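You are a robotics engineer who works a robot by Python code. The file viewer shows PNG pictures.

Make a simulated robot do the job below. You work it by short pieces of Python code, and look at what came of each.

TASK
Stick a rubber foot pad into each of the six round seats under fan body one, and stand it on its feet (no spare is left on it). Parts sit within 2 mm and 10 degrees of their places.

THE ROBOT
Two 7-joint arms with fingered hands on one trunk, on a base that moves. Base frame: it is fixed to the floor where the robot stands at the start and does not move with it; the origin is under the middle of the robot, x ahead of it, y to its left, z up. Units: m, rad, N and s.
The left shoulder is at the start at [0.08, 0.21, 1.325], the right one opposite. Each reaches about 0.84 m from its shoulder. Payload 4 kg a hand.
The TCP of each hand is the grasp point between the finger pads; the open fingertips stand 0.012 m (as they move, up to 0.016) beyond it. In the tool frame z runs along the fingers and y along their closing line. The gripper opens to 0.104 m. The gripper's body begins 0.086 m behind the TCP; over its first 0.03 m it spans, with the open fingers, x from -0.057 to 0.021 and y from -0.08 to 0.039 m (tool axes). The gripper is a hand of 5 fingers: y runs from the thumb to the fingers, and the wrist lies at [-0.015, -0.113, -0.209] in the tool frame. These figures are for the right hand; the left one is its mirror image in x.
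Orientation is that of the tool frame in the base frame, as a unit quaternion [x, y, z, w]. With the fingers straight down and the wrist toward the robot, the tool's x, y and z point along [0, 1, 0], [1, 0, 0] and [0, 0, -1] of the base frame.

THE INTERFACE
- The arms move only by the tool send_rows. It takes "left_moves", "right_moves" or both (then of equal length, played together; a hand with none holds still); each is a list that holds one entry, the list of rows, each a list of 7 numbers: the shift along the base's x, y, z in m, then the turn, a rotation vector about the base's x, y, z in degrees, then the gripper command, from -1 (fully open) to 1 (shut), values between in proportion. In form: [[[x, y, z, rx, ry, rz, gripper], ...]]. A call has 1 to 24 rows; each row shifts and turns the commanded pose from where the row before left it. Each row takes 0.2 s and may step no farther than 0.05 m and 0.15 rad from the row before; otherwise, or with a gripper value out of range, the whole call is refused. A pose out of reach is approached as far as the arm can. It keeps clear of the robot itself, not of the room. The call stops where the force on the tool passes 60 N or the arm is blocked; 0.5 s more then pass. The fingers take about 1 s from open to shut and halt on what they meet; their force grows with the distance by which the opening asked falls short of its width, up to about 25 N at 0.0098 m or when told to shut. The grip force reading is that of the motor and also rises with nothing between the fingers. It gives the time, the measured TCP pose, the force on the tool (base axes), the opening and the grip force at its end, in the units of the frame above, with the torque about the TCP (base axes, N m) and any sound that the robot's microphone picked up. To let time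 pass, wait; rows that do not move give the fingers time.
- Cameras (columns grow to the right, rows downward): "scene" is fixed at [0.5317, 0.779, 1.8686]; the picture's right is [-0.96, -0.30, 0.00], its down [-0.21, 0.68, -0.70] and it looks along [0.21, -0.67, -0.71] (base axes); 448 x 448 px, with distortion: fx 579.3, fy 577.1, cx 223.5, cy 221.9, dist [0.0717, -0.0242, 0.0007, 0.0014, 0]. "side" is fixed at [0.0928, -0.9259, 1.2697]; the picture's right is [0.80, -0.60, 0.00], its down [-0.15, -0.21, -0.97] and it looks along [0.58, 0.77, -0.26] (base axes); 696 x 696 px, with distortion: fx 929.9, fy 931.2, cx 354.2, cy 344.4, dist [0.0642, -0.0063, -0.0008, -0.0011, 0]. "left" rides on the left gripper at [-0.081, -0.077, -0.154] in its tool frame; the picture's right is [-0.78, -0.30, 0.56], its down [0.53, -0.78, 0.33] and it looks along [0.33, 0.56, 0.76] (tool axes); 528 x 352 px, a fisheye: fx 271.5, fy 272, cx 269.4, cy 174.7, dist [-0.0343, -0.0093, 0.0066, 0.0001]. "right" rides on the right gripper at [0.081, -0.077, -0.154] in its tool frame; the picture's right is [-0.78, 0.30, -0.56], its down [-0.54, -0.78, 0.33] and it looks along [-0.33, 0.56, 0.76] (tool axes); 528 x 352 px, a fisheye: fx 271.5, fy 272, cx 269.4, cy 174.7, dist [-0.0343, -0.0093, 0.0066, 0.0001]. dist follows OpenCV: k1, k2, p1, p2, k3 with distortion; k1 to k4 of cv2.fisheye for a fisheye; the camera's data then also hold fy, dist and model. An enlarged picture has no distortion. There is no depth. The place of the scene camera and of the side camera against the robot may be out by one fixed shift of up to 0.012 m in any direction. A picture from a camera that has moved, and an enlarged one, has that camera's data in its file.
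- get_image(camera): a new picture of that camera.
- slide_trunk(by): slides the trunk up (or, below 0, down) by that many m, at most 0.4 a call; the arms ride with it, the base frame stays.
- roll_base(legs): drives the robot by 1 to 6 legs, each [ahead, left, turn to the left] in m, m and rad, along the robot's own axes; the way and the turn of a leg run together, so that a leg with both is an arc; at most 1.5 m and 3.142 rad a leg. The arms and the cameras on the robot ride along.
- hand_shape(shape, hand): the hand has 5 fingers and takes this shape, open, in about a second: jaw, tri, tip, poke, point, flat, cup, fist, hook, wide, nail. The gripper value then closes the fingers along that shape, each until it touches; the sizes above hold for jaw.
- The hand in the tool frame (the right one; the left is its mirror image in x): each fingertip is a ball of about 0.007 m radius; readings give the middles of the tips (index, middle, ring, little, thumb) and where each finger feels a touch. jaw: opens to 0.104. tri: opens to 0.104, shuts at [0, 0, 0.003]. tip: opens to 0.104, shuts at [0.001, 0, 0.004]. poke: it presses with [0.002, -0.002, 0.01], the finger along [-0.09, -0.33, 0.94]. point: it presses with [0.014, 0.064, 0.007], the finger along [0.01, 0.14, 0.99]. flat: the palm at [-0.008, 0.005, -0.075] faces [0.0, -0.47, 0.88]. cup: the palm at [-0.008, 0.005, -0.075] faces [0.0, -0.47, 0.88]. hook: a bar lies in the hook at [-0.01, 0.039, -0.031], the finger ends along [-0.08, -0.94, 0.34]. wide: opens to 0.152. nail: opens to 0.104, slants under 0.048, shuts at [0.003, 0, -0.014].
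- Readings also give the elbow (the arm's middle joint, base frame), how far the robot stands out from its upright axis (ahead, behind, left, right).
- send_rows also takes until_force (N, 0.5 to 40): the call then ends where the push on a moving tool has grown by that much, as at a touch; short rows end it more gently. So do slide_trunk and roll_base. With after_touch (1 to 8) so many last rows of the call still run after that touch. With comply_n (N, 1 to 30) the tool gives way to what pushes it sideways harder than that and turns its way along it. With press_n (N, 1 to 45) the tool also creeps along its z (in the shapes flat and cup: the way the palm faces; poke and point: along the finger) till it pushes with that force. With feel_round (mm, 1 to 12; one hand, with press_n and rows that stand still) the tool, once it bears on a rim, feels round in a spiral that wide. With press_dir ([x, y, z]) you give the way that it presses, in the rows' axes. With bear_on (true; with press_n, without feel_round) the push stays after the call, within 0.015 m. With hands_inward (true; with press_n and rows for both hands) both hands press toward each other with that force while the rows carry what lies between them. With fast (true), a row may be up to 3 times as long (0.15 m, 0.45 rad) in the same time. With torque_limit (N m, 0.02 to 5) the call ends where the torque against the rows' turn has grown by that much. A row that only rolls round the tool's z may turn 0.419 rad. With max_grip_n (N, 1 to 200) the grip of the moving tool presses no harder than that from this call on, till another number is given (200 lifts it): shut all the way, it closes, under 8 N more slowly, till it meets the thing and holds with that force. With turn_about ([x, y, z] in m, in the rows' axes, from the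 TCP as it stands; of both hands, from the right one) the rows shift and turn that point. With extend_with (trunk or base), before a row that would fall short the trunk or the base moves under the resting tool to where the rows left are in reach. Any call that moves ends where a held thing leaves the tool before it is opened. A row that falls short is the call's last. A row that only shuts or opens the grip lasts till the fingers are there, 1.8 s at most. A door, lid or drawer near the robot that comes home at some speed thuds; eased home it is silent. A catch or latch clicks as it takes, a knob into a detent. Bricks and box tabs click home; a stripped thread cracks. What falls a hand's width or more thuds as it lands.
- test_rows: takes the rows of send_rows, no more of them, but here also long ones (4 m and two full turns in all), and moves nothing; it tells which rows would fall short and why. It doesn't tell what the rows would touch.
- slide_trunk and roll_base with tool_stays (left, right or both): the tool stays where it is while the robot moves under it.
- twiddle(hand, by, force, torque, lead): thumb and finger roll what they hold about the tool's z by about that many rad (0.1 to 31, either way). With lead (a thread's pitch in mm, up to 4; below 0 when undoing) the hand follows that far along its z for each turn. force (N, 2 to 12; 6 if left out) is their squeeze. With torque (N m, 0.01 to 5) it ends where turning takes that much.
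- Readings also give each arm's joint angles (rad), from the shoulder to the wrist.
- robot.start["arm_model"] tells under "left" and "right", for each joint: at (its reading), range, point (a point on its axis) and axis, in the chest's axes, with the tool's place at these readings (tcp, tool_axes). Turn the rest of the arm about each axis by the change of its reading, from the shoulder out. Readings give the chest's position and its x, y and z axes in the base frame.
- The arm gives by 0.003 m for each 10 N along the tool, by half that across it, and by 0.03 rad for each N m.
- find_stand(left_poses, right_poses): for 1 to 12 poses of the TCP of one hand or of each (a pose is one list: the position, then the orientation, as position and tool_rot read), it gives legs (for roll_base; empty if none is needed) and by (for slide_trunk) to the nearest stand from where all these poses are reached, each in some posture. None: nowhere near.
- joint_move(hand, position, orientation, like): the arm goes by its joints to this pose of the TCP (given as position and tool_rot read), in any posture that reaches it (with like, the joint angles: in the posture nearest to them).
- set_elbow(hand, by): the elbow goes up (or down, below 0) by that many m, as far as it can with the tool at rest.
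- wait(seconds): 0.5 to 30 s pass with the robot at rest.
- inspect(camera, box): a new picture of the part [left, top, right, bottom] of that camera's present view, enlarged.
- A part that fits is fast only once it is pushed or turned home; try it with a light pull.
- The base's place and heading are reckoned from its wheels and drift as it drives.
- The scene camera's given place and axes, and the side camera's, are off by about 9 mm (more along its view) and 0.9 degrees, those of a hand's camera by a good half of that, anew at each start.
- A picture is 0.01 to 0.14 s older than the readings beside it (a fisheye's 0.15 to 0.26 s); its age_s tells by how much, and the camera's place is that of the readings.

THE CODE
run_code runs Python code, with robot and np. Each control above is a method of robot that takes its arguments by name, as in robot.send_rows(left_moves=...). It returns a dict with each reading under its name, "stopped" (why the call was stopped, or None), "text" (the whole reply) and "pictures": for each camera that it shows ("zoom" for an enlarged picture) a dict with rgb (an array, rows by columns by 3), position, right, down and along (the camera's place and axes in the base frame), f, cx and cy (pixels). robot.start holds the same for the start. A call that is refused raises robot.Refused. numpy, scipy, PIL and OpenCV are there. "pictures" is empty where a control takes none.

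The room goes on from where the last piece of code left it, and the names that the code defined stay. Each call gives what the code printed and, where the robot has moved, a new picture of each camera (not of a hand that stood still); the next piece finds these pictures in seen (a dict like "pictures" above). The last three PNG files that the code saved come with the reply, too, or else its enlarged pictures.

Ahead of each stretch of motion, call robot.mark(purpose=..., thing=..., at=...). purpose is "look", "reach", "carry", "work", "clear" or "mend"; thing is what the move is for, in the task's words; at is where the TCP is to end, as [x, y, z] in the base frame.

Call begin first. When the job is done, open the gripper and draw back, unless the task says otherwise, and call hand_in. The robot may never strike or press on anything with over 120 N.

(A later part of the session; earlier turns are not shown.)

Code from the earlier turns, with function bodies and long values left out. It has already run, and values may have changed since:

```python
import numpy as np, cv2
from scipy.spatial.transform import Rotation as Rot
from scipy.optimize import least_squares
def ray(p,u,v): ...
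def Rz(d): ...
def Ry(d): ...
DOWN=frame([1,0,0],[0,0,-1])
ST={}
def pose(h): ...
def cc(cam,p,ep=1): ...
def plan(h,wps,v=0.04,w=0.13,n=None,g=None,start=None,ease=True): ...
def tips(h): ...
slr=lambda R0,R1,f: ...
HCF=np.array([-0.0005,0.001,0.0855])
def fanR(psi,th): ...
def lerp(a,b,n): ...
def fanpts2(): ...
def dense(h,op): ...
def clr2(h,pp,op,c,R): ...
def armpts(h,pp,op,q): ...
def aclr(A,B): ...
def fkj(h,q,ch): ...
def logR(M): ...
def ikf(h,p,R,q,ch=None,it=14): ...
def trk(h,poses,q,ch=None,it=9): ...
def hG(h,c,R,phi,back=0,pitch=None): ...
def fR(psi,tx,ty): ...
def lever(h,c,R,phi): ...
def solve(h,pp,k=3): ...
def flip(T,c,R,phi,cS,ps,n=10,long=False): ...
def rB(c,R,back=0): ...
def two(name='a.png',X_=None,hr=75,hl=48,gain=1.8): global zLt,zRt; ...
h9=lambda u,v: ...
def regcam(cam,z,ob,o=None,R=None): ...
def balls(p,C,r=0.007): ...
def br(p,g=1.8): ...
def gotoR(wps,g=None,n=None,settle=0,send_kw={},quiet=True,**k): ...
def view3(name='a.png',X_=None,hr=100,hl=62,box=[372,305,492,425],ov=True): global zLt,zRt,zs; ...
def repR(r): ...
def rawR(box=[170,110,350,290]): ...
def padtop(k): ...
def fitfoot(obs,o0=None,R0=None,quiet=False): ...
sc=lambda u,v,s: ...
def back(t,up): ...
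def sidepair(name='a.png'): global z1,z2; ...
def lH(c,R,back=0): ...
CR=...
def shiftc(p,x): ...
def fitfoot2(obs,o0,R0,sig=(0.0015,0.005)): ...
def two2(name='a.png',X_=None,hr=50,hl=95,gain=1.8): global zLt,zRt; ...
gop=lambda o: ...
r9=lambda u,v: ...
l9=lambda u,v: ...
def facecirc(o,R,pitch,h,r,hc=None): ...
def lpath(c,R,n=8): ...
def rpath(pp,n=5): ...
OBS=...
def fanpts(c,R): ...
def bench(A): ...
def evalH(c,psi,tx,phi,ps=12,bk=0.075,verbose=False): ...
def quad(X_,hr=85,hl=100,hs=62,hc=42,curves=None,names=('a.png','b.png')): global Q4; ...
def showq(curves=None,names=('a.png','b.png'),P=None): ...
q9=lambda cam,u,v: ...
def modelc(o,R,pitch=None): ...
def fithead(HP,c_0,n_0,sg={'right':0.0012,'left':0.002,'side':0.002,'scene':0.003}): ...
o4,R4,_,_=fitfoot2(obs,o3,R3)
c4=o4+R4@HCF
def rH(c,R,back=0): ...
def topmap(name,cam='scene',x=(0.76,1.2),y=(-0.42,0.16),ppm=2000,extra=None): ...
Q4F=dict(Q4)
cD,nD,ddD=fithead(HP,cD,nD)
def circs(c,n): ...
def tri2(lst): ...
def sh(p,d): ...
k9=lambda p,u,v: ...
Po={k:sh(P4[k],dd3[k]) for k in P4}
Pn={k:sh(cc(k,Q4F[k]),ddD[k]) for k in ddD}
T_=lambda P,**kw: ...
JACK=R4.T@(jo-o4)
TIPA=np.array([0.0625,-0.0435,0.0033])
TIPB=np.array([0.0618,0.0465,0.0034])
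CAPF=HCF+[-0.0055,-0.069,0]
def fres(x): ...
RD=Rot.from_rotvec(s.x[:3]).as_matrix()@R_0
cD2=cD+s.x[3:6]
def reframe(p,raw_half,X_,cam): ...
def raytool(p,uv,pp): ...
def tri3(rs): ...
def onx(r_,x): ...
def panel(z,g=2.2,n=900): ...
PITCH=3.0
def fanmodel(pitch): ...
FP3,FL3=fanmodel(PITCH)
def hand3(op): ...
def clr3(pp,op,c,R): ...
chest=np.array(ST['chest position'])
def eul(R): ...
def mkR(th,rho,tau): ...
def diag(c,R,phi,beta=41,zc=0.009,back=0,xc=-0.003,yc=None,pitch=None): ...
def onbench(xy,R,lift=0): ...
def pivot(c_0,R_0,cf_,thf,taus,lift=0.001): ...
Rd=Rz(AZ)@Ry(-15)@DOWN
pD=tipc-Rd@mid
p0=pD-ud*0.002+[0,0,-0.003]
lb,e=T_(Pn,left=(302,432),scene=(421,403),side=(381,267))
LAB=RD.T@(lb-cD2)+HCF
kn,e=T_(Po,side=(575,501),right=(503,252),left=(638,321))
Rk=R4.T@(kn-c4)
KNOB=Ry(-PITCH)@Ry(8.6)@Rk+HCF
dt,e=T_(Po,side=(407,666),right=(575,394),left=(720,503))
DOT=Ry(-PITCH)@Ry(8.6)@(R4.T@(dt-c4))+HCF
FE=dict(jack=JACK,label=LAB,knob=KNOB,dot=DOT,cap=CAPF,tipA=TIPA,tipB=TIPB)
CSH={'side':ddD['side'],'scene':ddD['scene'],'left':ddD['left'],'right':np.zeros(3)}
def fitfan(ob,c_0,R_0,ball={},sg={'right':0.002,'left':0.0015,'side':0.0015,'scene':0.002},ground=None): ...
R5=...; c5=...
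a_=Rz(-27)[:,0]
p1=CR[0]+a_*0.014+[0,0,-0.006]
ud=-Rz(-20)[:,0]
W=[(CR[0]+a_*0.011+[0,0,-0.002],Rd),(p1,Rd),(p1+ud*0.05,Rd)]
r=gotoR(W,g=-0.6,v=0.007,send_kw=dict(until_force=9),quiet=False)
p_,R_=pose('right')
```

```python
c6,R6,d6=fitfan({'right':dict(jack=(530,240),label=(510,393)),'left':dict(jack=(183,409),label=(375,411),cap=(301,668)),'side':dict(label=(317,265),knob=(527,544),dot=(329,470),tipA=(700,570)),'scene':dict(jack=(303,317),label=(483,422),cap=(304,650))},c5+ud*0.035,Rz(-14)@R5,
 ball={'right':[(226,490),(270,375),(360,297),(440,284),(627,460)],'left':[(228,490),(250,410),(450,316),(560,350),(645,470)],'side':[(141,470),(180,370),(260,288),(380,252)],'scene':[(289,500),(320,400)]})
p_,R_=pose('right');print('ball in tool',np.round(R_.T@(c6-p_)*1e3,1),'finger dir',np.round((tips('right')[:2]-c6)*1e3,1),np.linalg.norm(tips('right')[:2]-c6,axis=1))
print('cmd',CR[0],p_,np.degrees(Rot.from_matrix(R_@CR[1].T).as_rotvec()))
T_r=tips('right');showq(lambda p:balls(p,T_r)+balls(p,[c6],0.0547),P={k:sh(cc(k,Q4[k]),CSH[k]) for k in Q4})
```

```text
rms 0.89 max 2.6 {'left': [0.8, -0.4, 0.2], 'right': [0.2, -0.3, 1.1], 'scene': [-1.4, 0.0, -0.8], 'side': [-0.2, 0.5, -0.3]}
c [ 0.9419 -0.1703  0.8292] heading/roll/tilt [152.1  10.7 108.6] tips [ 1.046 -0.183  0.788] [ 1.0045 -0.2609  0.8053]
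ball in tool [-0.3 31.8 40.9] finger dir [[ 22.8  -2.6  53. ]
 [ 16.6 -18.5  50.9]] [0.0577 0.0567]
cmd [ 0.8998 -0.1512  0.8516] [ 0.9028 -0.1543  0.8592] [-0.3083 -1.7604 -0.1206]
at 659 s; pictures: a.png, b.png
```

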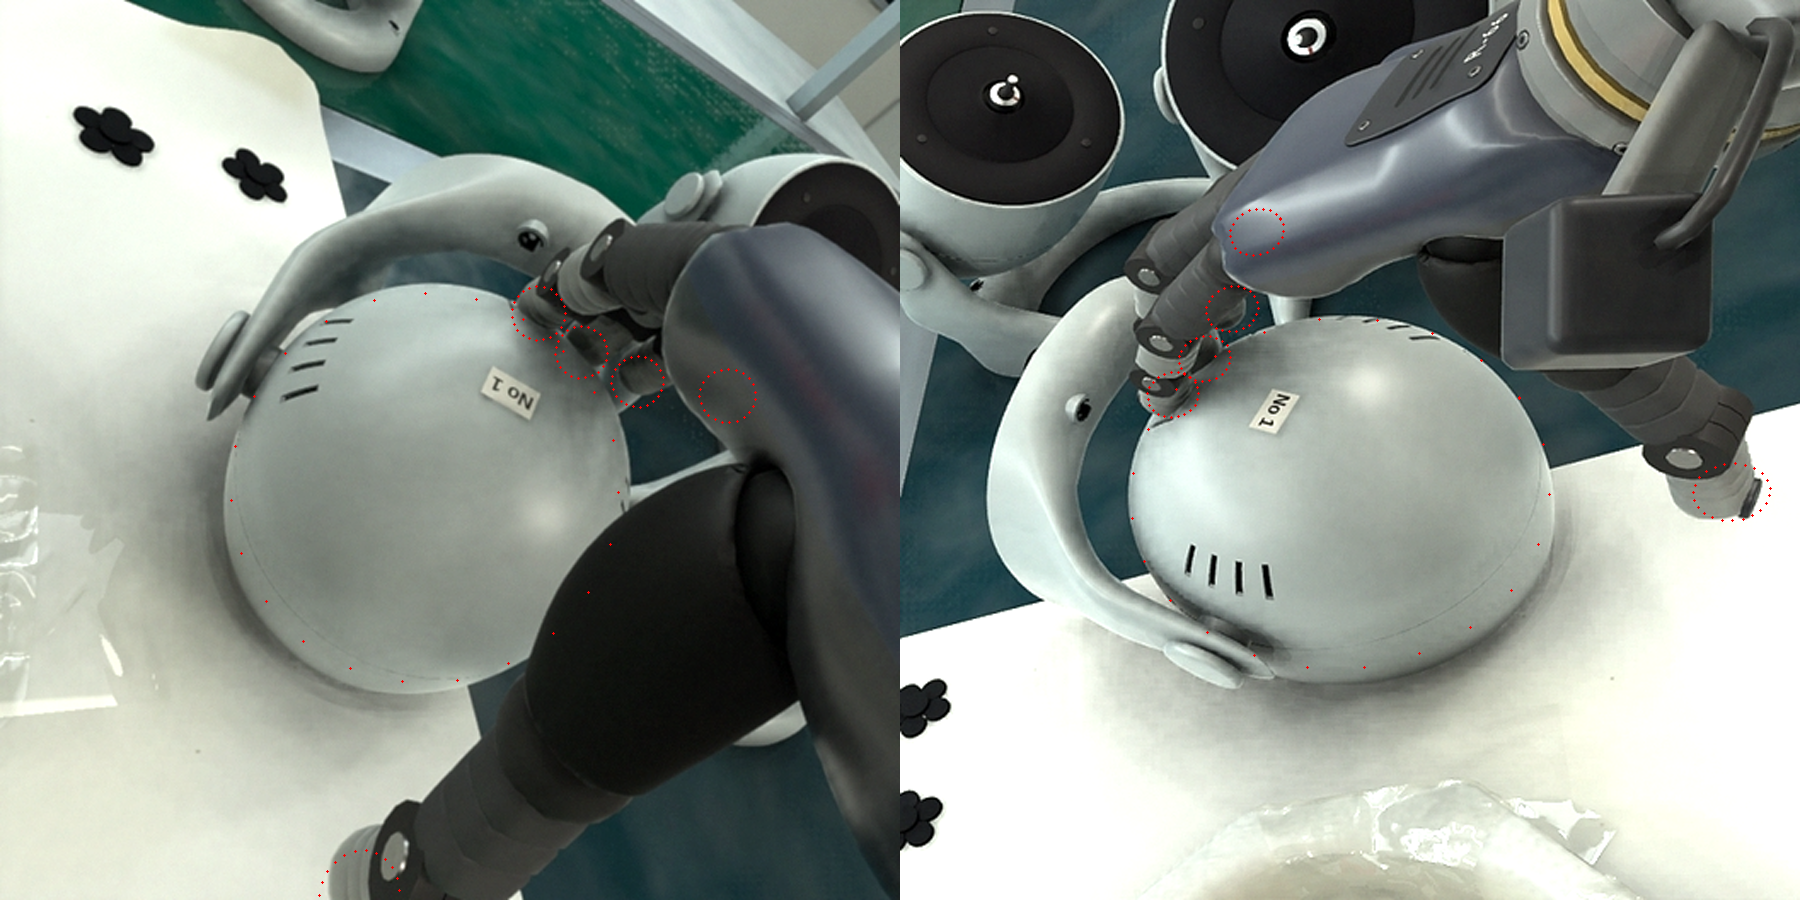

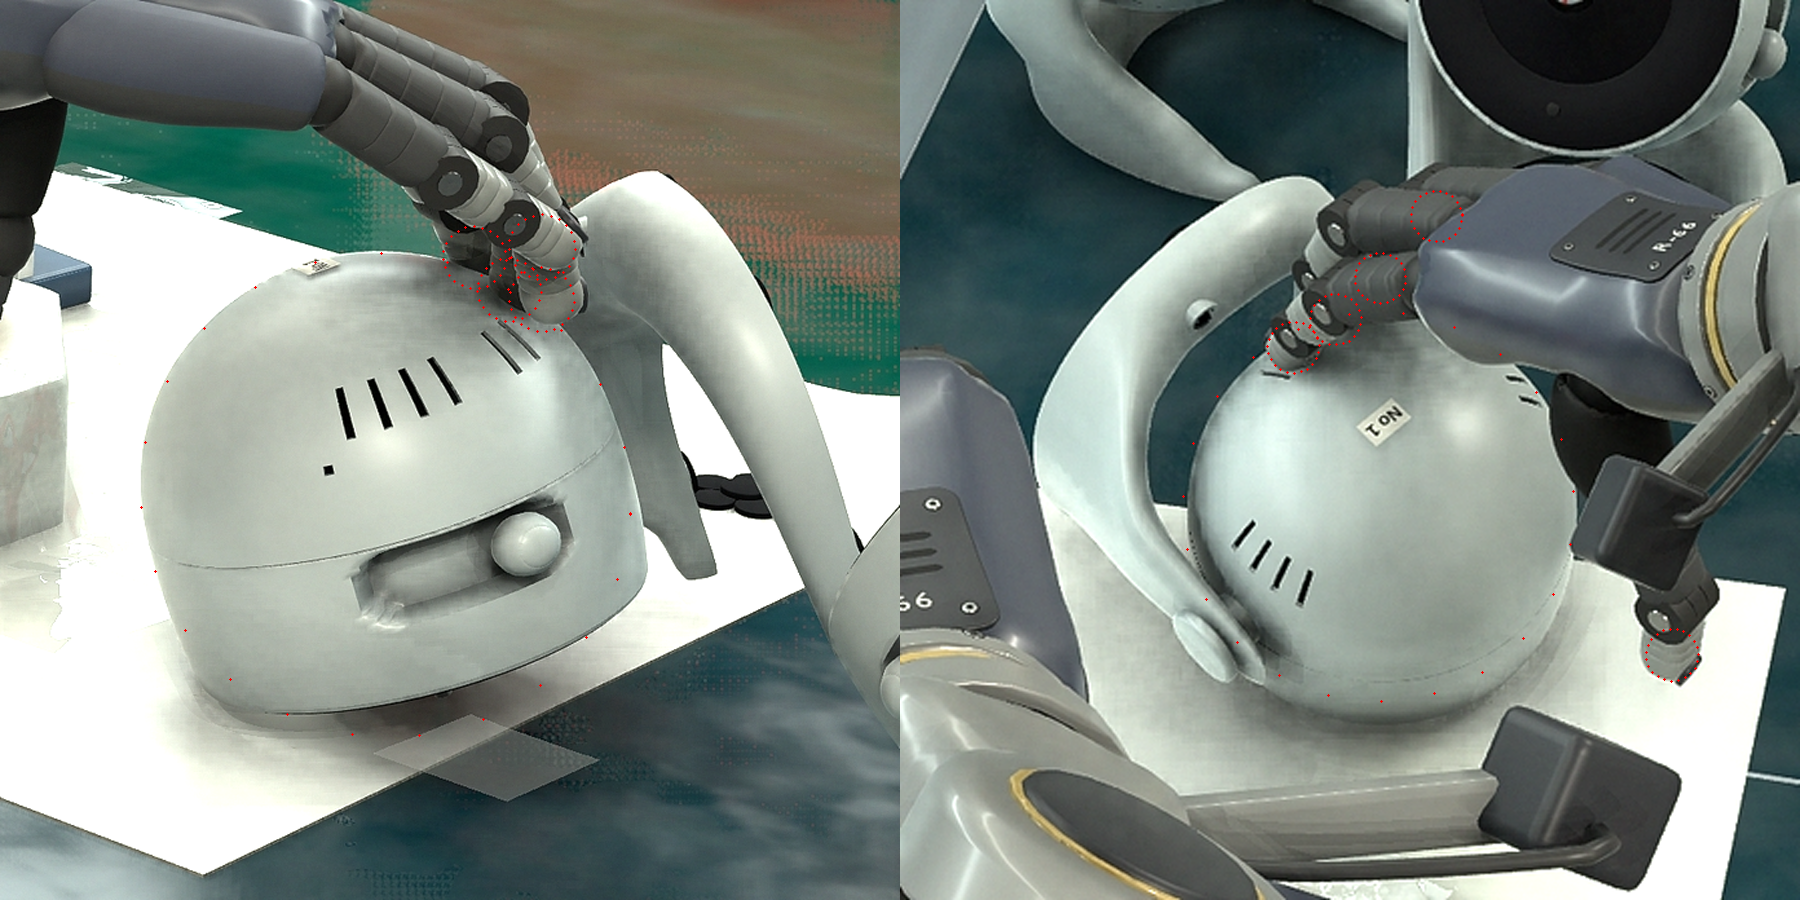

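```python
def rotabout(c,R,a,b,deg):
    u=(b-a)/np.linalg.norm(b-a);M=Rot.from_rotvec(u*np.radians(deg)).as_matrix();return a+M@(c-a),M@R
def level(c,R):
    A=c+R@(TIPA-HCF);S=c+R@Ry(-PITCH)@[0.0505,0,0]
    from scipy.optimize import brentq
    f=lambda d:(lambda q:(q[0]+q[1]@(TIPB-HCF))[2]-A[2])(rotabout(c,R,S,A,d));d=brentq(f,-30,30);return (*rotabout(c,R,S,A,d),d)
def tipped(c,R,tau):
    A=c+R@(TIPA-HCF);B=c+R@(TIPB-HCF);return rotabout(c,R,A,B,tau-eul(R)[2])
def shoulder(nu,y=0.006,rr=0.006):
    a,b=0.018,0.022;n=np.radians(nu);s_=np.hypot(a*np.cos(n),b*np.sin(n))
    return np.array([-0.031-a*a*np.cos(n)/s_-rr*np.cos(n),y,0.001+b*b*np.sin(n)/s_+rr*np.sin(n)])
IDX=np.array([0.006,0.067,-0.002])
def handat(X_,hd,alpha,yaw=0): Rt=Rz(hd-180+yaw)@Ry(alpha-90)@DOWN;return X_-Rt@IDX,Rt
cE=np.array([0.872,-0.150,0.829]);RE=mkR(158,12.4,106)
cL,RL_,dl=level(cE,RE);print('level',dl,np.round(cL,4),eul(RL_));hd=eul(RL_)[0]
st=[(cE,RE,35,85)]+[(*tipped(cL,RL_,t),nu,al) for t,nu,al in((eul(RL_)[2],42,88),(85,53,94),(72,62,102),(58,62,111),(46,62,119),(40,62,122))]
PP=[handat(c+R@(shoulder(nu)-HCF),hd,al) for c,R,nu,al in st]
for t in(32,20,10,0):
    c,R=tipped(cL,RL_,t);st.append((c,R,0,122));PP.append(handat(c+Rz(hd)@[-0.059,-0.006,-0.010],hd,122))
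for ch in(chest,chest-[0,0,0.08]):
  q=np.array(ST['right_joint angles']);print('chest',ch)
  for (c,R,nu,al),pp in zip(st,PP):
    q,e,m,P_=ikf('right',pp[0],pp[1],q,ch,14);k=clr3(pp,0.122,c,R)
    print(' tau',round(eul(R)[2]),'c',np.round(c,3),'tcp',np.round(pp[0],3),'err',round(e,4),'m',round(m,2),np.round(q[[3,5,6]],2),'obs',round(aclr(armpts('right',pp,0.12,q),OBS),3),{a:(float(b[0]),b[1]) for a,b in k.items() if a in('index','middle','thumb','thenar','body')} if ch is chest else '')
```

```text
level 14.500059243276027 [ 0.8734 -0.1624  0.8311] [158.9387  -0.4297  99.1955]
chest [0.443  0.0067 1.3072]
 tau 106 c [ 0.872 -0.15   0.829] tcp [ 0.858 -0.142  0.886] err 0.0 m 0.68 [ 1.88 -1.17  0.74] obs 0.098 {'index': (-2.2, 'foot'), 'middle': (-1.4, 'foot'), 'thumb': (37.8, 'head'), 'thenar': (45.9, 'head'), 'body': (65.1, 'head')}
 tau 99 c [ 0.873 -0.162  0.831] tcp [ 0.859 -0.169  0.883] err 0.0 m 0.67 [ 1.9  -1.18  0.6 ] obs 0.071 {'index': (-2.5, 'foot'), 'middle': (0.9, 'foot'), 'thumb': (33.9, 'head'), 'thenar': (41.1, 'head'), 'body': (59.6, 'head')}
 tau 85 c [ 0.887 -0.168  0.852] tcp [ 0.881 -0.178  0.893] err 0.0 m 0.65 [ 1.83 -1.36  0.54] obs 0.058 {'index': (-2.7, 'foot'), 'middle': (-0.0, 'foot'), 'thumb': (24.1, 'head'), 'thenar': (29.9, 'head'), 'body': (46.8, 'head')}
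 tau 72 c [ 0.904 -0.174  0.867] tcp [ 0.902 -0.186  0.9  ] err 0.0 m 0.48 [ 1.71 -1.53  0.51] obs 0.048 {'index': (-2.6, 'foot'), 'middle': (-0.6, 'foot'), 'thumb': (19.2, 'head'), 'thenar': (23.6, 'head'), 'body': (38.5, 'head')}
 tau 58 c [ 0.924 -0.182  0.879] tcp [ 0.928 -0.196  0.904] err 0.0 m 0.36 [ 1.51 -1.65  0.49] obs 0.041 {'index': (-2.7, 'foot'), 'middle': (-0.6, 'foot'), 'thumb': (14.5, 'head'), 'thenar': (18.0, 'head'), 'body': (32.4, 'head')}
 tau 46 c [ 0.944 -0.19   0.885] tcp [ 0.95  -0.204  0.903] err 0.0 m 0.31 [ 1.28 -1.69  0.48] obs 0.021 {'index': (-2.9, 'foot'), 'middle': (-0.5, 'foot'), 'thumb': (11.2, 'head'), 'thenar': (13.8, 'head'), 'body': (27.4, 'head')}
 tau 40 c [ 0.954 -0.194  0.886] tcp [ 0.96  -0.208  0.9  ] err 0.0 m 0.32 [ 1.16 -1.69  0.48] obs 0.011 {'index': (-2.9, 'foot'), 'middle': (-0.5, 'foot'), 'thumb': (8.9, 'head'), 'thenar': (10.8, 'head'), 'body': (23.7, 'head')}
 tau 32 c [ 0.967 -0.199  0.885] tcp [ 0.968 -0.199  0.909] err 0.0 m 0.32 [ 1.13 -1.69  0.53] obs 0.013 {'index': (-3.8, 'head'), 'middle': (-1.8, 'head'), 'thumb': (21.1, 'rim'), 'thenar': (22.2, 'head'), 'body': (30.5, 'head')}
 tau 20 c [ 0.987 -0.207  0.881] tcp [ 0.988 -0.207  0.905] err 0.0 m 0.38 [ 1.02 -1.63  0.52] obs -0.005 {'index': (-3.8, 'head'), 'middle': (-1.8, 'head'), 'thumb': (16.9, 'rim'), 'thenar': (22.2, 'head'), 'body': (30.5, 'head')}
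 tau 10 c [ 1.003 -0.213  0.874] tcp [ 1.004 -0.213  0.898] err 0.0 m 0.45 [ 0.91 -1.56  0.52] obs -0.018 {'index': (-3.8, 'head'), 'middle': (-1.8, 'head'), 'thumb': (16.0, 'rim'), 'thenar': (19.5, 'rim'), 'body': (30.5, 'head')}
 tau 0 c [ 1.017 -0.218  0.865] tcp [ 1.018 -0.218  0.888] err 0.0 m 0.52 [ 0.79 -1.49  0.51] obs -0.028 {'index': (-3.8, 'head'), 'middle': (-1.8, 'head'), 'thumb': (17.0, 'rim'), 'thenar': (17.1, 'rim'), 'body': (30.5, 'head')}
chest [0.443  0.0067 1.2272]
 tau 106 c [ 0.872 -0.15   0.829] tcp [ 0.858 -0.142  0.886] err 0.0 m 0.49 [ 2.07 -1.49  0.67] obs 0.098 
 tau 99 c [ 0.873 -0.162  0.831] tcp [ 0.859 -0.169  0.883] err 0.0 m 0.48 [ 2.08 -1.5   0.55] obs 0.071 
 tau 85 c [ 0.887 -0.168  0.852] tcp [ 0.881 -0.178  0.893] err 0.0 m 0.35 [ 1.99 -1.66  0.53] obs 0.058 
 tau 72 c [ 0.904 -0.174  0.867] tcp [ 0.902 -0.186  0.9  ] err 0.0 m 0.2 [ 1.84 -1.8   0.51] obs 0.048 
 tau 58 c [ 0.924 -0.182  0.879] tcp [ 0.928 -0.196  0.904] err 0.0 m 0.12 [ 1.62 -1.89  0.5 ] obs 0.041 
 tau 46 c [ 0.944 -0.19   0.885] tcp [ 0.95  -0.204  0.903] err 0.0 m 0.1 [ 1.39 -1.91  0.52] obs 0.021 
 tau 40 c [ 0.954 -0.194  0.886] tcp [ 0.96  -0.208  0.9  ] err 0.0 m 0.13 [ 1.28 -1.88  0.57] obs 0.011 
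 tau 32 c [ 0.967 -0.199  0.885] tcp [ 0.968 -0.199  0.909] err 0.0 m 0.16 [ 1.24 -1.84  0.67] obs 0.013 
 tau 20 c [ 0.987 -0.207  0.881] tcp [ 0.988 -0.207  0.905] err 0.0 m 0.27 [ 1.13 -1.73  0.71] obs -0.005 
 tau 10 c [ 1.003 -0.213  0.874] tcp [ 1.004 -0.213  0.898] err 0.0 m 0.38 [ 1.04 -1.63  0.72] obs -0.018 
 tau 0 c [ 1.017 -0.218  0.865] tcp [ 1.018 -0.218  0.888] err 0.0 m 0.46 [ 0.94 -1.54  0.71] obs -0.028
at 659 s; pictures: none, as the robot has not moved
```

```python
Rd2=Rz(14)@Ry(-12)@DOWN;mid=np.array([-0.0025,0.068,-0.002])
tip2=np.array([*(c6+Rz(19)@[0.030,0,0])[:2],0.829+0.046]);p2=tip2-Rd2@mid
ud=np.array([-np.cos(np.radians(8)),np.sin(np.radians(8)),0])
Wa=[(CR[0]+[0.002,-0.001,0.014],slr(Rd,Rd2,0.08)),(p2+[0,0,0.012],Rd2),(p2+[0,0,0.004],Rd2)]
for pp in Wa+[(p2,Rd2)]: k=clr3(pp,0.122,c6,R6);print({a:(float(b[0]),b[1]) for a,b in k.items() if a in('index','middle','thumb')},k['foot'],round(aclr(armpts('right',pp,0.12,np.array(ST['right_joint angles'])),OBS),3))
pR_,sR=plan('right',Wa,start=(CR[0],CR[1]),v=0.012,w=0.12);print([(float(clr3(pp,0.122,c6,R6)['index'][0]),float(clr3(pp,0.122,c6,R6)['foot'])) for pp in pR_])
```

```text
{'index': (-3.4, 'head'), 'middle': (-2.4, 'head'), 'thumb': (50.8, 'head')} 19.3 0.084
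{'index': (2.3, 'head'), 'middle': (3.0, 'head'), 'thumb': (46.0, 'head')} 5.0 0.087
{'index': (-4.5, 'head'), 'middle': (-3.8, 'head'), 'thumb': (44.1, 'head')} 4.9 0.086
{'index': (-7.8, 'head'), 'middle': (-7.1, 'head'), 'thumb': (43.4, 'head')} 4.6 0.085
[(-11.0, 21.7), (-2.5, 18.1), (-0.0, 13.3), (1.4, 9.0), (2.1, 5.9), (2.1, 4.3), (-0.2, 4.7), (-4.5, 4.9)]
at 659 s; pictures: none, as the robot has not moved
```

```python
robot.mark(purpose='mend',thing='fan body one',at=[float(x) for x in p2+ud*0.07])
r=gotoR(Wa,g=-0.6,v=0.012,w=0.12);print(r['stopped'],r['right_wrist_force'],r.get('right_touch'),np.round((pose('right')[0]-Wa[-1][0])*1e3,1))
if not r['stopped']:
    r=gotoR([(p2+ud*0.002,Rd2),(p2+ud*0.04,Rd2)],g=-0.6,v=0.007,send_kw=dict(until_force=11),quiet=False);repR(r)
    print('moved',np.round((pose('right')[0]-p2)*1e3,1))
quad(c6+ud*0.035+[0.02,-0.005,0.01],hr=120,hl=50,hs=80,hc=50,curves=None)
```

```text
None [-0.2, -0.4, -0.1] None [-1.1  0.5  0.7]
t 663.2 stopped None
  right [0.8682, -0.1691, 0.8632] F [2.7, -1.2, 7.1] T [0.13, -0.34, -0.11] open 0.1218 grip 0.1 q [0.234, -0.278, -0.113, 1.834, 0.387, -0.761, -0.552]
  right_touch [[0.0055, 0.0651, 0.0006], [-0.0111, 0.0648, 0.003], None, None, None]
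None F [ 2.7 -1.2  7.1] T tool [-0.36  0.02  0.12] open 0.1218 grip 0.1
 touch (tool) [[0.0055, 0.0651, 0.0006], [-0.0111, 0.0648, 0.003], None, None, None]
 tips [[6.1, 68.6, -2.1], [-10.9, 67.9, -1.5], [-28.3, 67.9, -5.5], [-43.0, 64.7, -25.1], [0.6, -68.5, -3.5]]
moved [-37.3   5.    4.3]
at 663 s; pictures: scene, right, side, a.png, b.png
```

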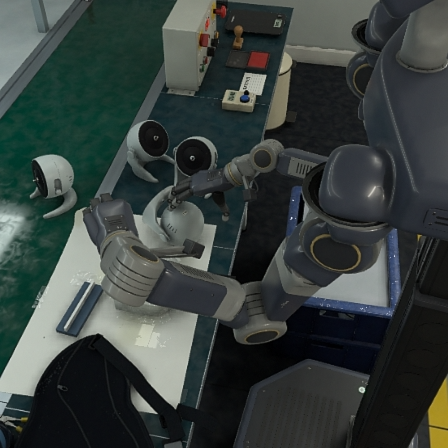

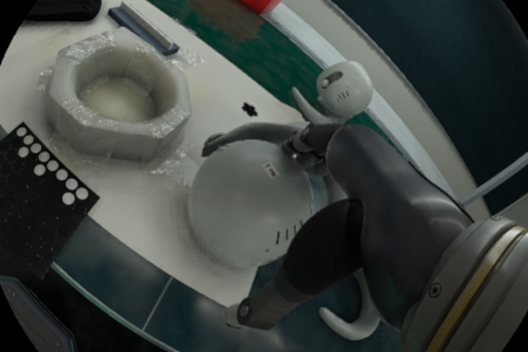

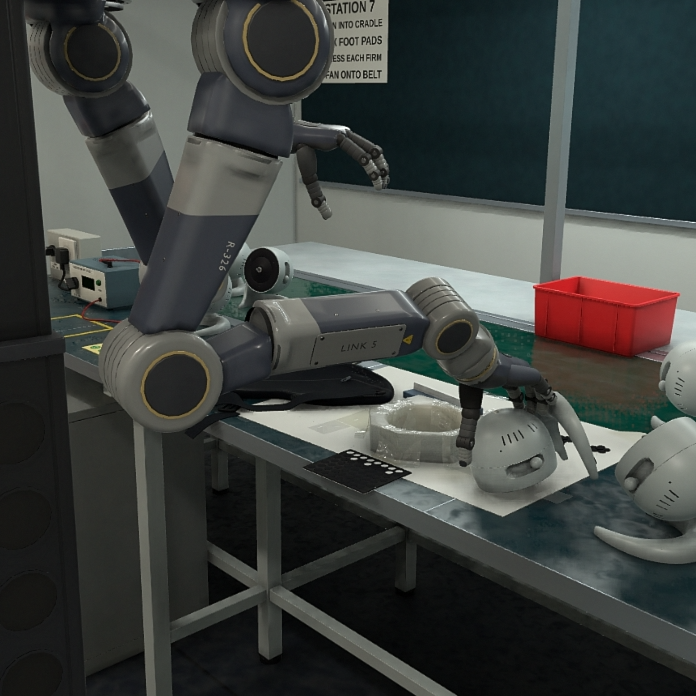

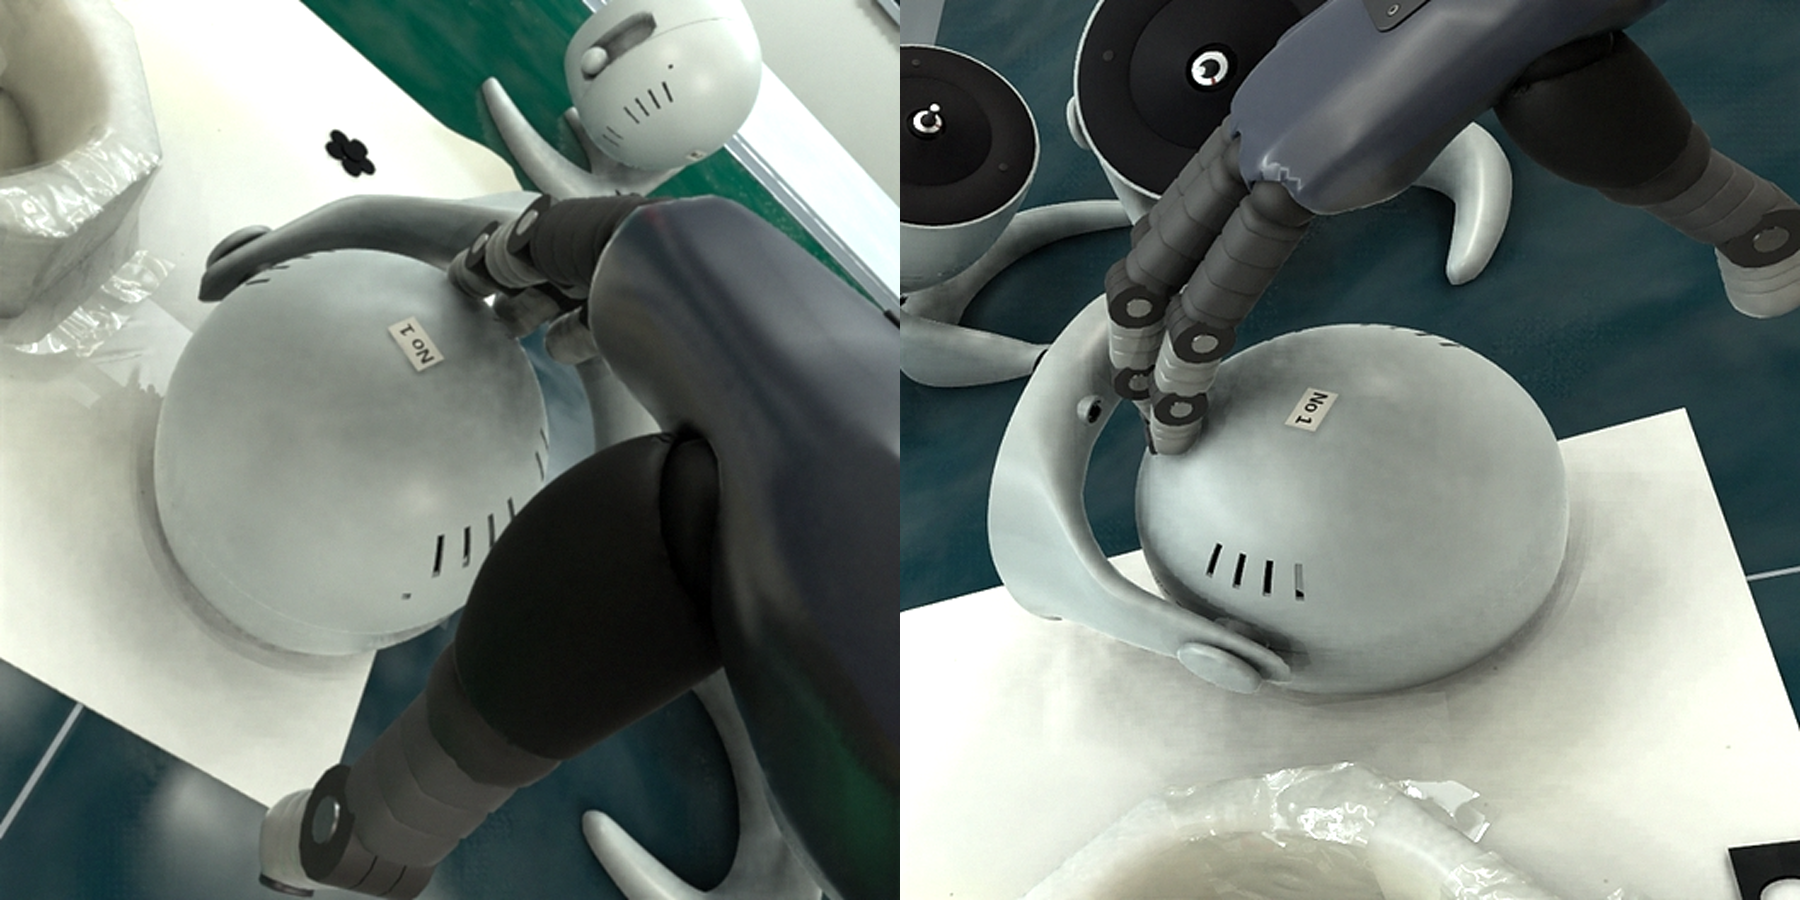

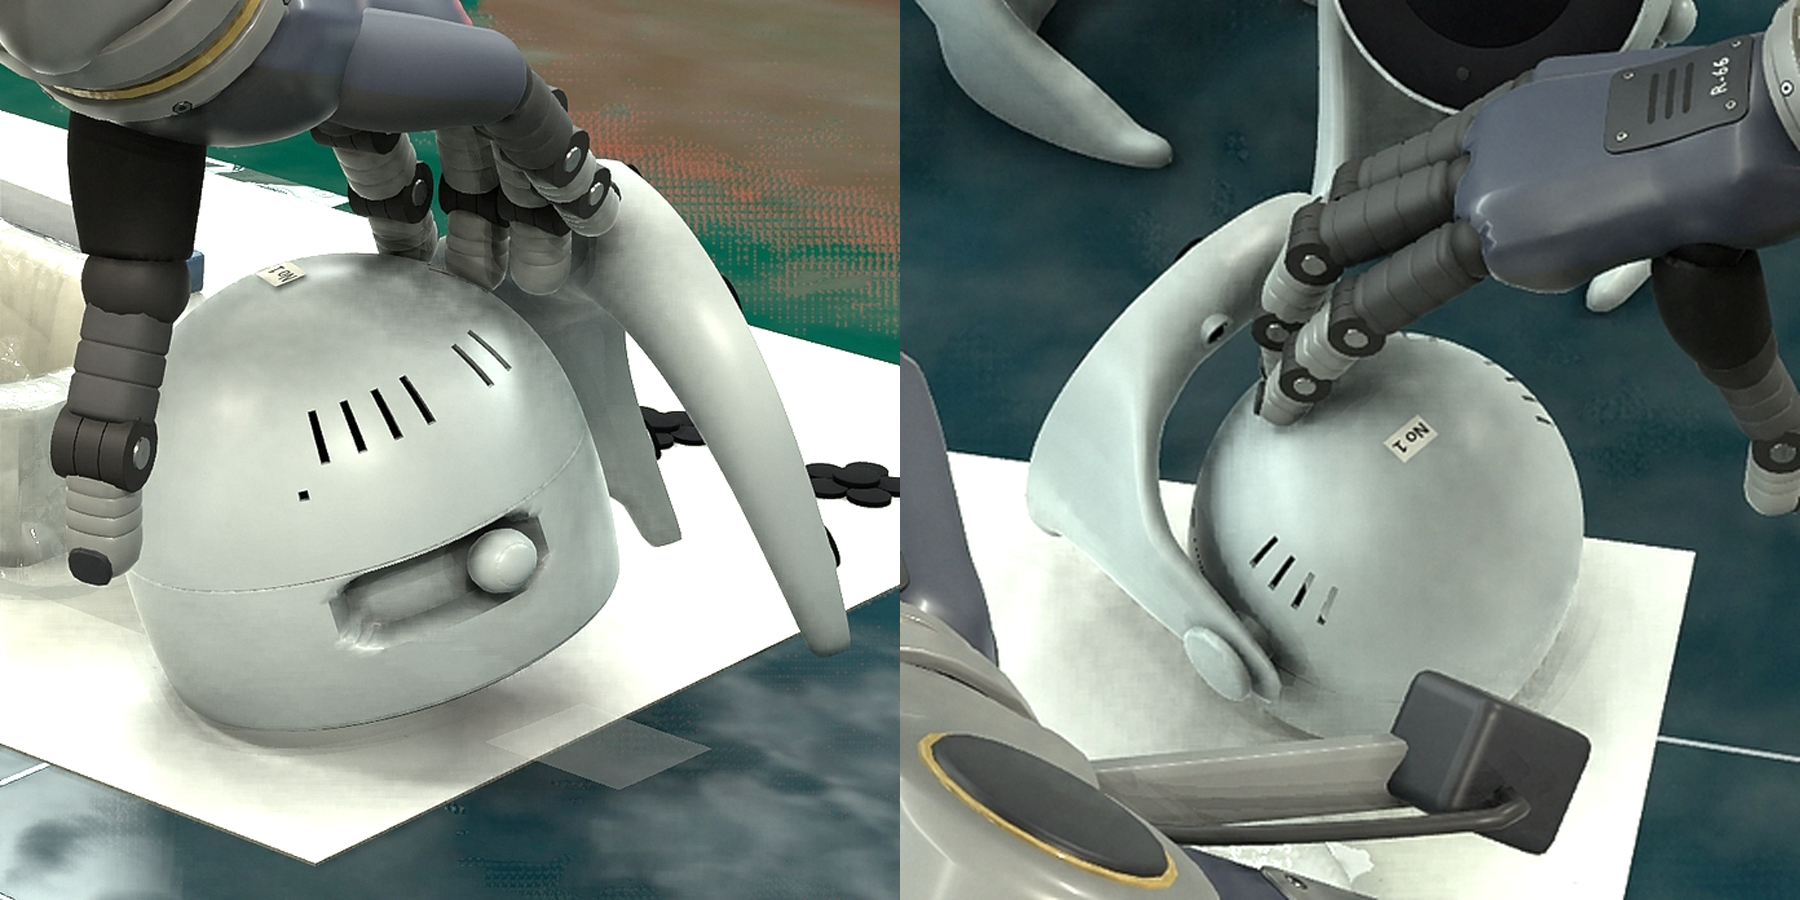

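```python
c7,R7,d7=fitfan({'right':dict(label=(415,345),dot=(406,596)),'left':dict(jack=(192,409),label=(411,410),cap=(319,668)),'side':dict(label=(281,273),knob=(502,560),dot=(304,495),tipA=(665,540),tipB=(830,648)),'scene':dict(jack=(316,331),label=(510,439),cap=(316,665))},c6+ud*0.03,R6,
 ball={'right':[(155,460),(185,350),(360,250),(548,420)],'left':[(236,500),(460,324),(580,360),(660,460)],'side':[(240,280),(380,254),(540,340)],'scene':[(294,510),(320,430),(600,365),(682,500)]})
p_,R_=pose('right');print('finger dir',np.round((tips('right')[:2]-c7)*1e3,1),np.linalg.norm(tips('right')[:2]-c7,axis=1))
PQ={k:sh(cc(k,Q4[k]),CSH[k]) for k in Q4}
print('nut 2',T_(Pn,left=(209,158)) if False else '')
# neighbours' shaft nuts
n1,e=T_(Pn,left=(468,110),scene=(690,117),right=None) if False else tri2([(Pn['left'],k9(Pn['left'],468,110)),(Pn['scene'],k9(Pn['scene'],690,117))]);print('nut 1',n1,e)
pRf=cc('right',Q4F['right']);n2,e=tri2([(Pn['left'],k9(Pn['left'],208,158)),(pRf,k9(pRf,608,83))]);print('nut 2',n2,e)
topmap('a.png',cam='scene',x=(0.76,1.2),y=(-0.44,0.0),ppm=2200,extra=c7+FP3[:,:3]@R7.T)
```

```text
rms 0.8 max 2.1 {'left': [1.1, -0.6, 0.2], 'right': [-0.5, 1.4, -0.5], 'scene': [-1.3, -0.5, -0.2], 'side': [0.0, 0.2, 0.2]}
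c [ 0.9086 -0.1563  0.8291] heading/roll/tilt [154.4   6.2 110.5] tips [ 1.0157 -0.1621  0.7942] [ 0.9768 -0.2426  0.8046]
finger dir [[22.5  8.9 51.9]
 [26.  -7.8 51.1]] [0.0573 0.0579]
nut 2 
nut 1 [ 0.9398 -0.3313  0.8924] [0.7, 0.7]
nut 2 [ 1.0622 -0.3797  0.8965] [0.9, 0.9]
at 663 s; pictures: a.png
```

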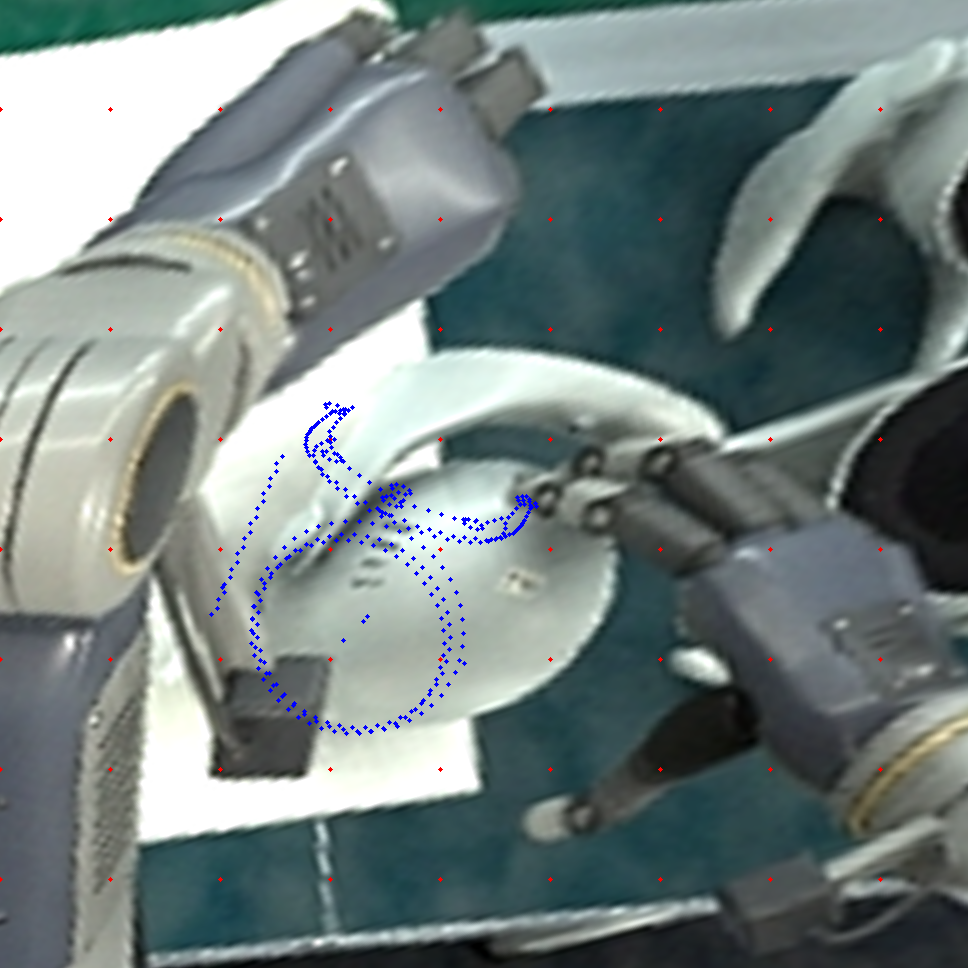

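```python
OBS=np.array([[0.94,-0.372,0.875,0.063],[1.085,-0.41,0.877,0.063],[1.135,-0.375,0.87,0.02],[0.94,-0.325,0.895,0.008]]+[[x,y,0.79,0.014] for x,y in((0.985,-0.315),(0.99,-0.34),(0.895,-0.312),(0.885,-0.34),(1.045,-0.335),(1.07,-0.337),(1.10,-0.342),(1.125,-0.36))]+[[0.925+0.065*np.cos(a),0.022+0.065*np.sin(a),0.80,0.026] for a in np.linspace(0,6.28,16)])
ud=np.array([-np.cos(np.radians(4)),-np.sin(np.radians(4)),0]);p3=CR[0]+ud*0.034
r=gotoR([(p3,Rd2)],g=-0.6,v=0.007,send_kw=dict(until_force=8));print(r['stopped'],r['right_wrist_force'])
r=gotoR([(CR[0]+[0,0,0.011],Rd2),(CR[0]+[-0.002,0,0.04],Rz(4)@Ry(-8)@DOWN)],g=-0.6,v=0.008,w=0.08,quiet=False);repR(r)
quad(c7+ud*0.034+[0.03,-0.005,0.01],hr=110,hl=55,hs=80,hc=50,curves=None)
```

```text
None [3.9, -0.6, 7.5]
t 666.6 stopped None
  right [0.8289, -0.1713, 0.8986] F [0.1, -0.2, 0.8] T [0.0, 0.03, 0.0] open 0.1211 grip 0.1 q [0.316, -0.389, -0.253, 2.058, 0.059, -0.902, -0.211]
None F [ 0.1 -0.2  0.8] T tool [0.03 0.   0.  ] open 0.1211 grip 0.1
 touch (tool) None
 tips [[6.5, 66.8, -1.4], [-10.9, 67.9, -1.5], [-28.3, 67.9, -5.5], [-43.0, 64.7, -25.1], [0.6, -68.5, -3.5]]
at 667 s; pictures: scene, right, side, a.png, b.png
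```

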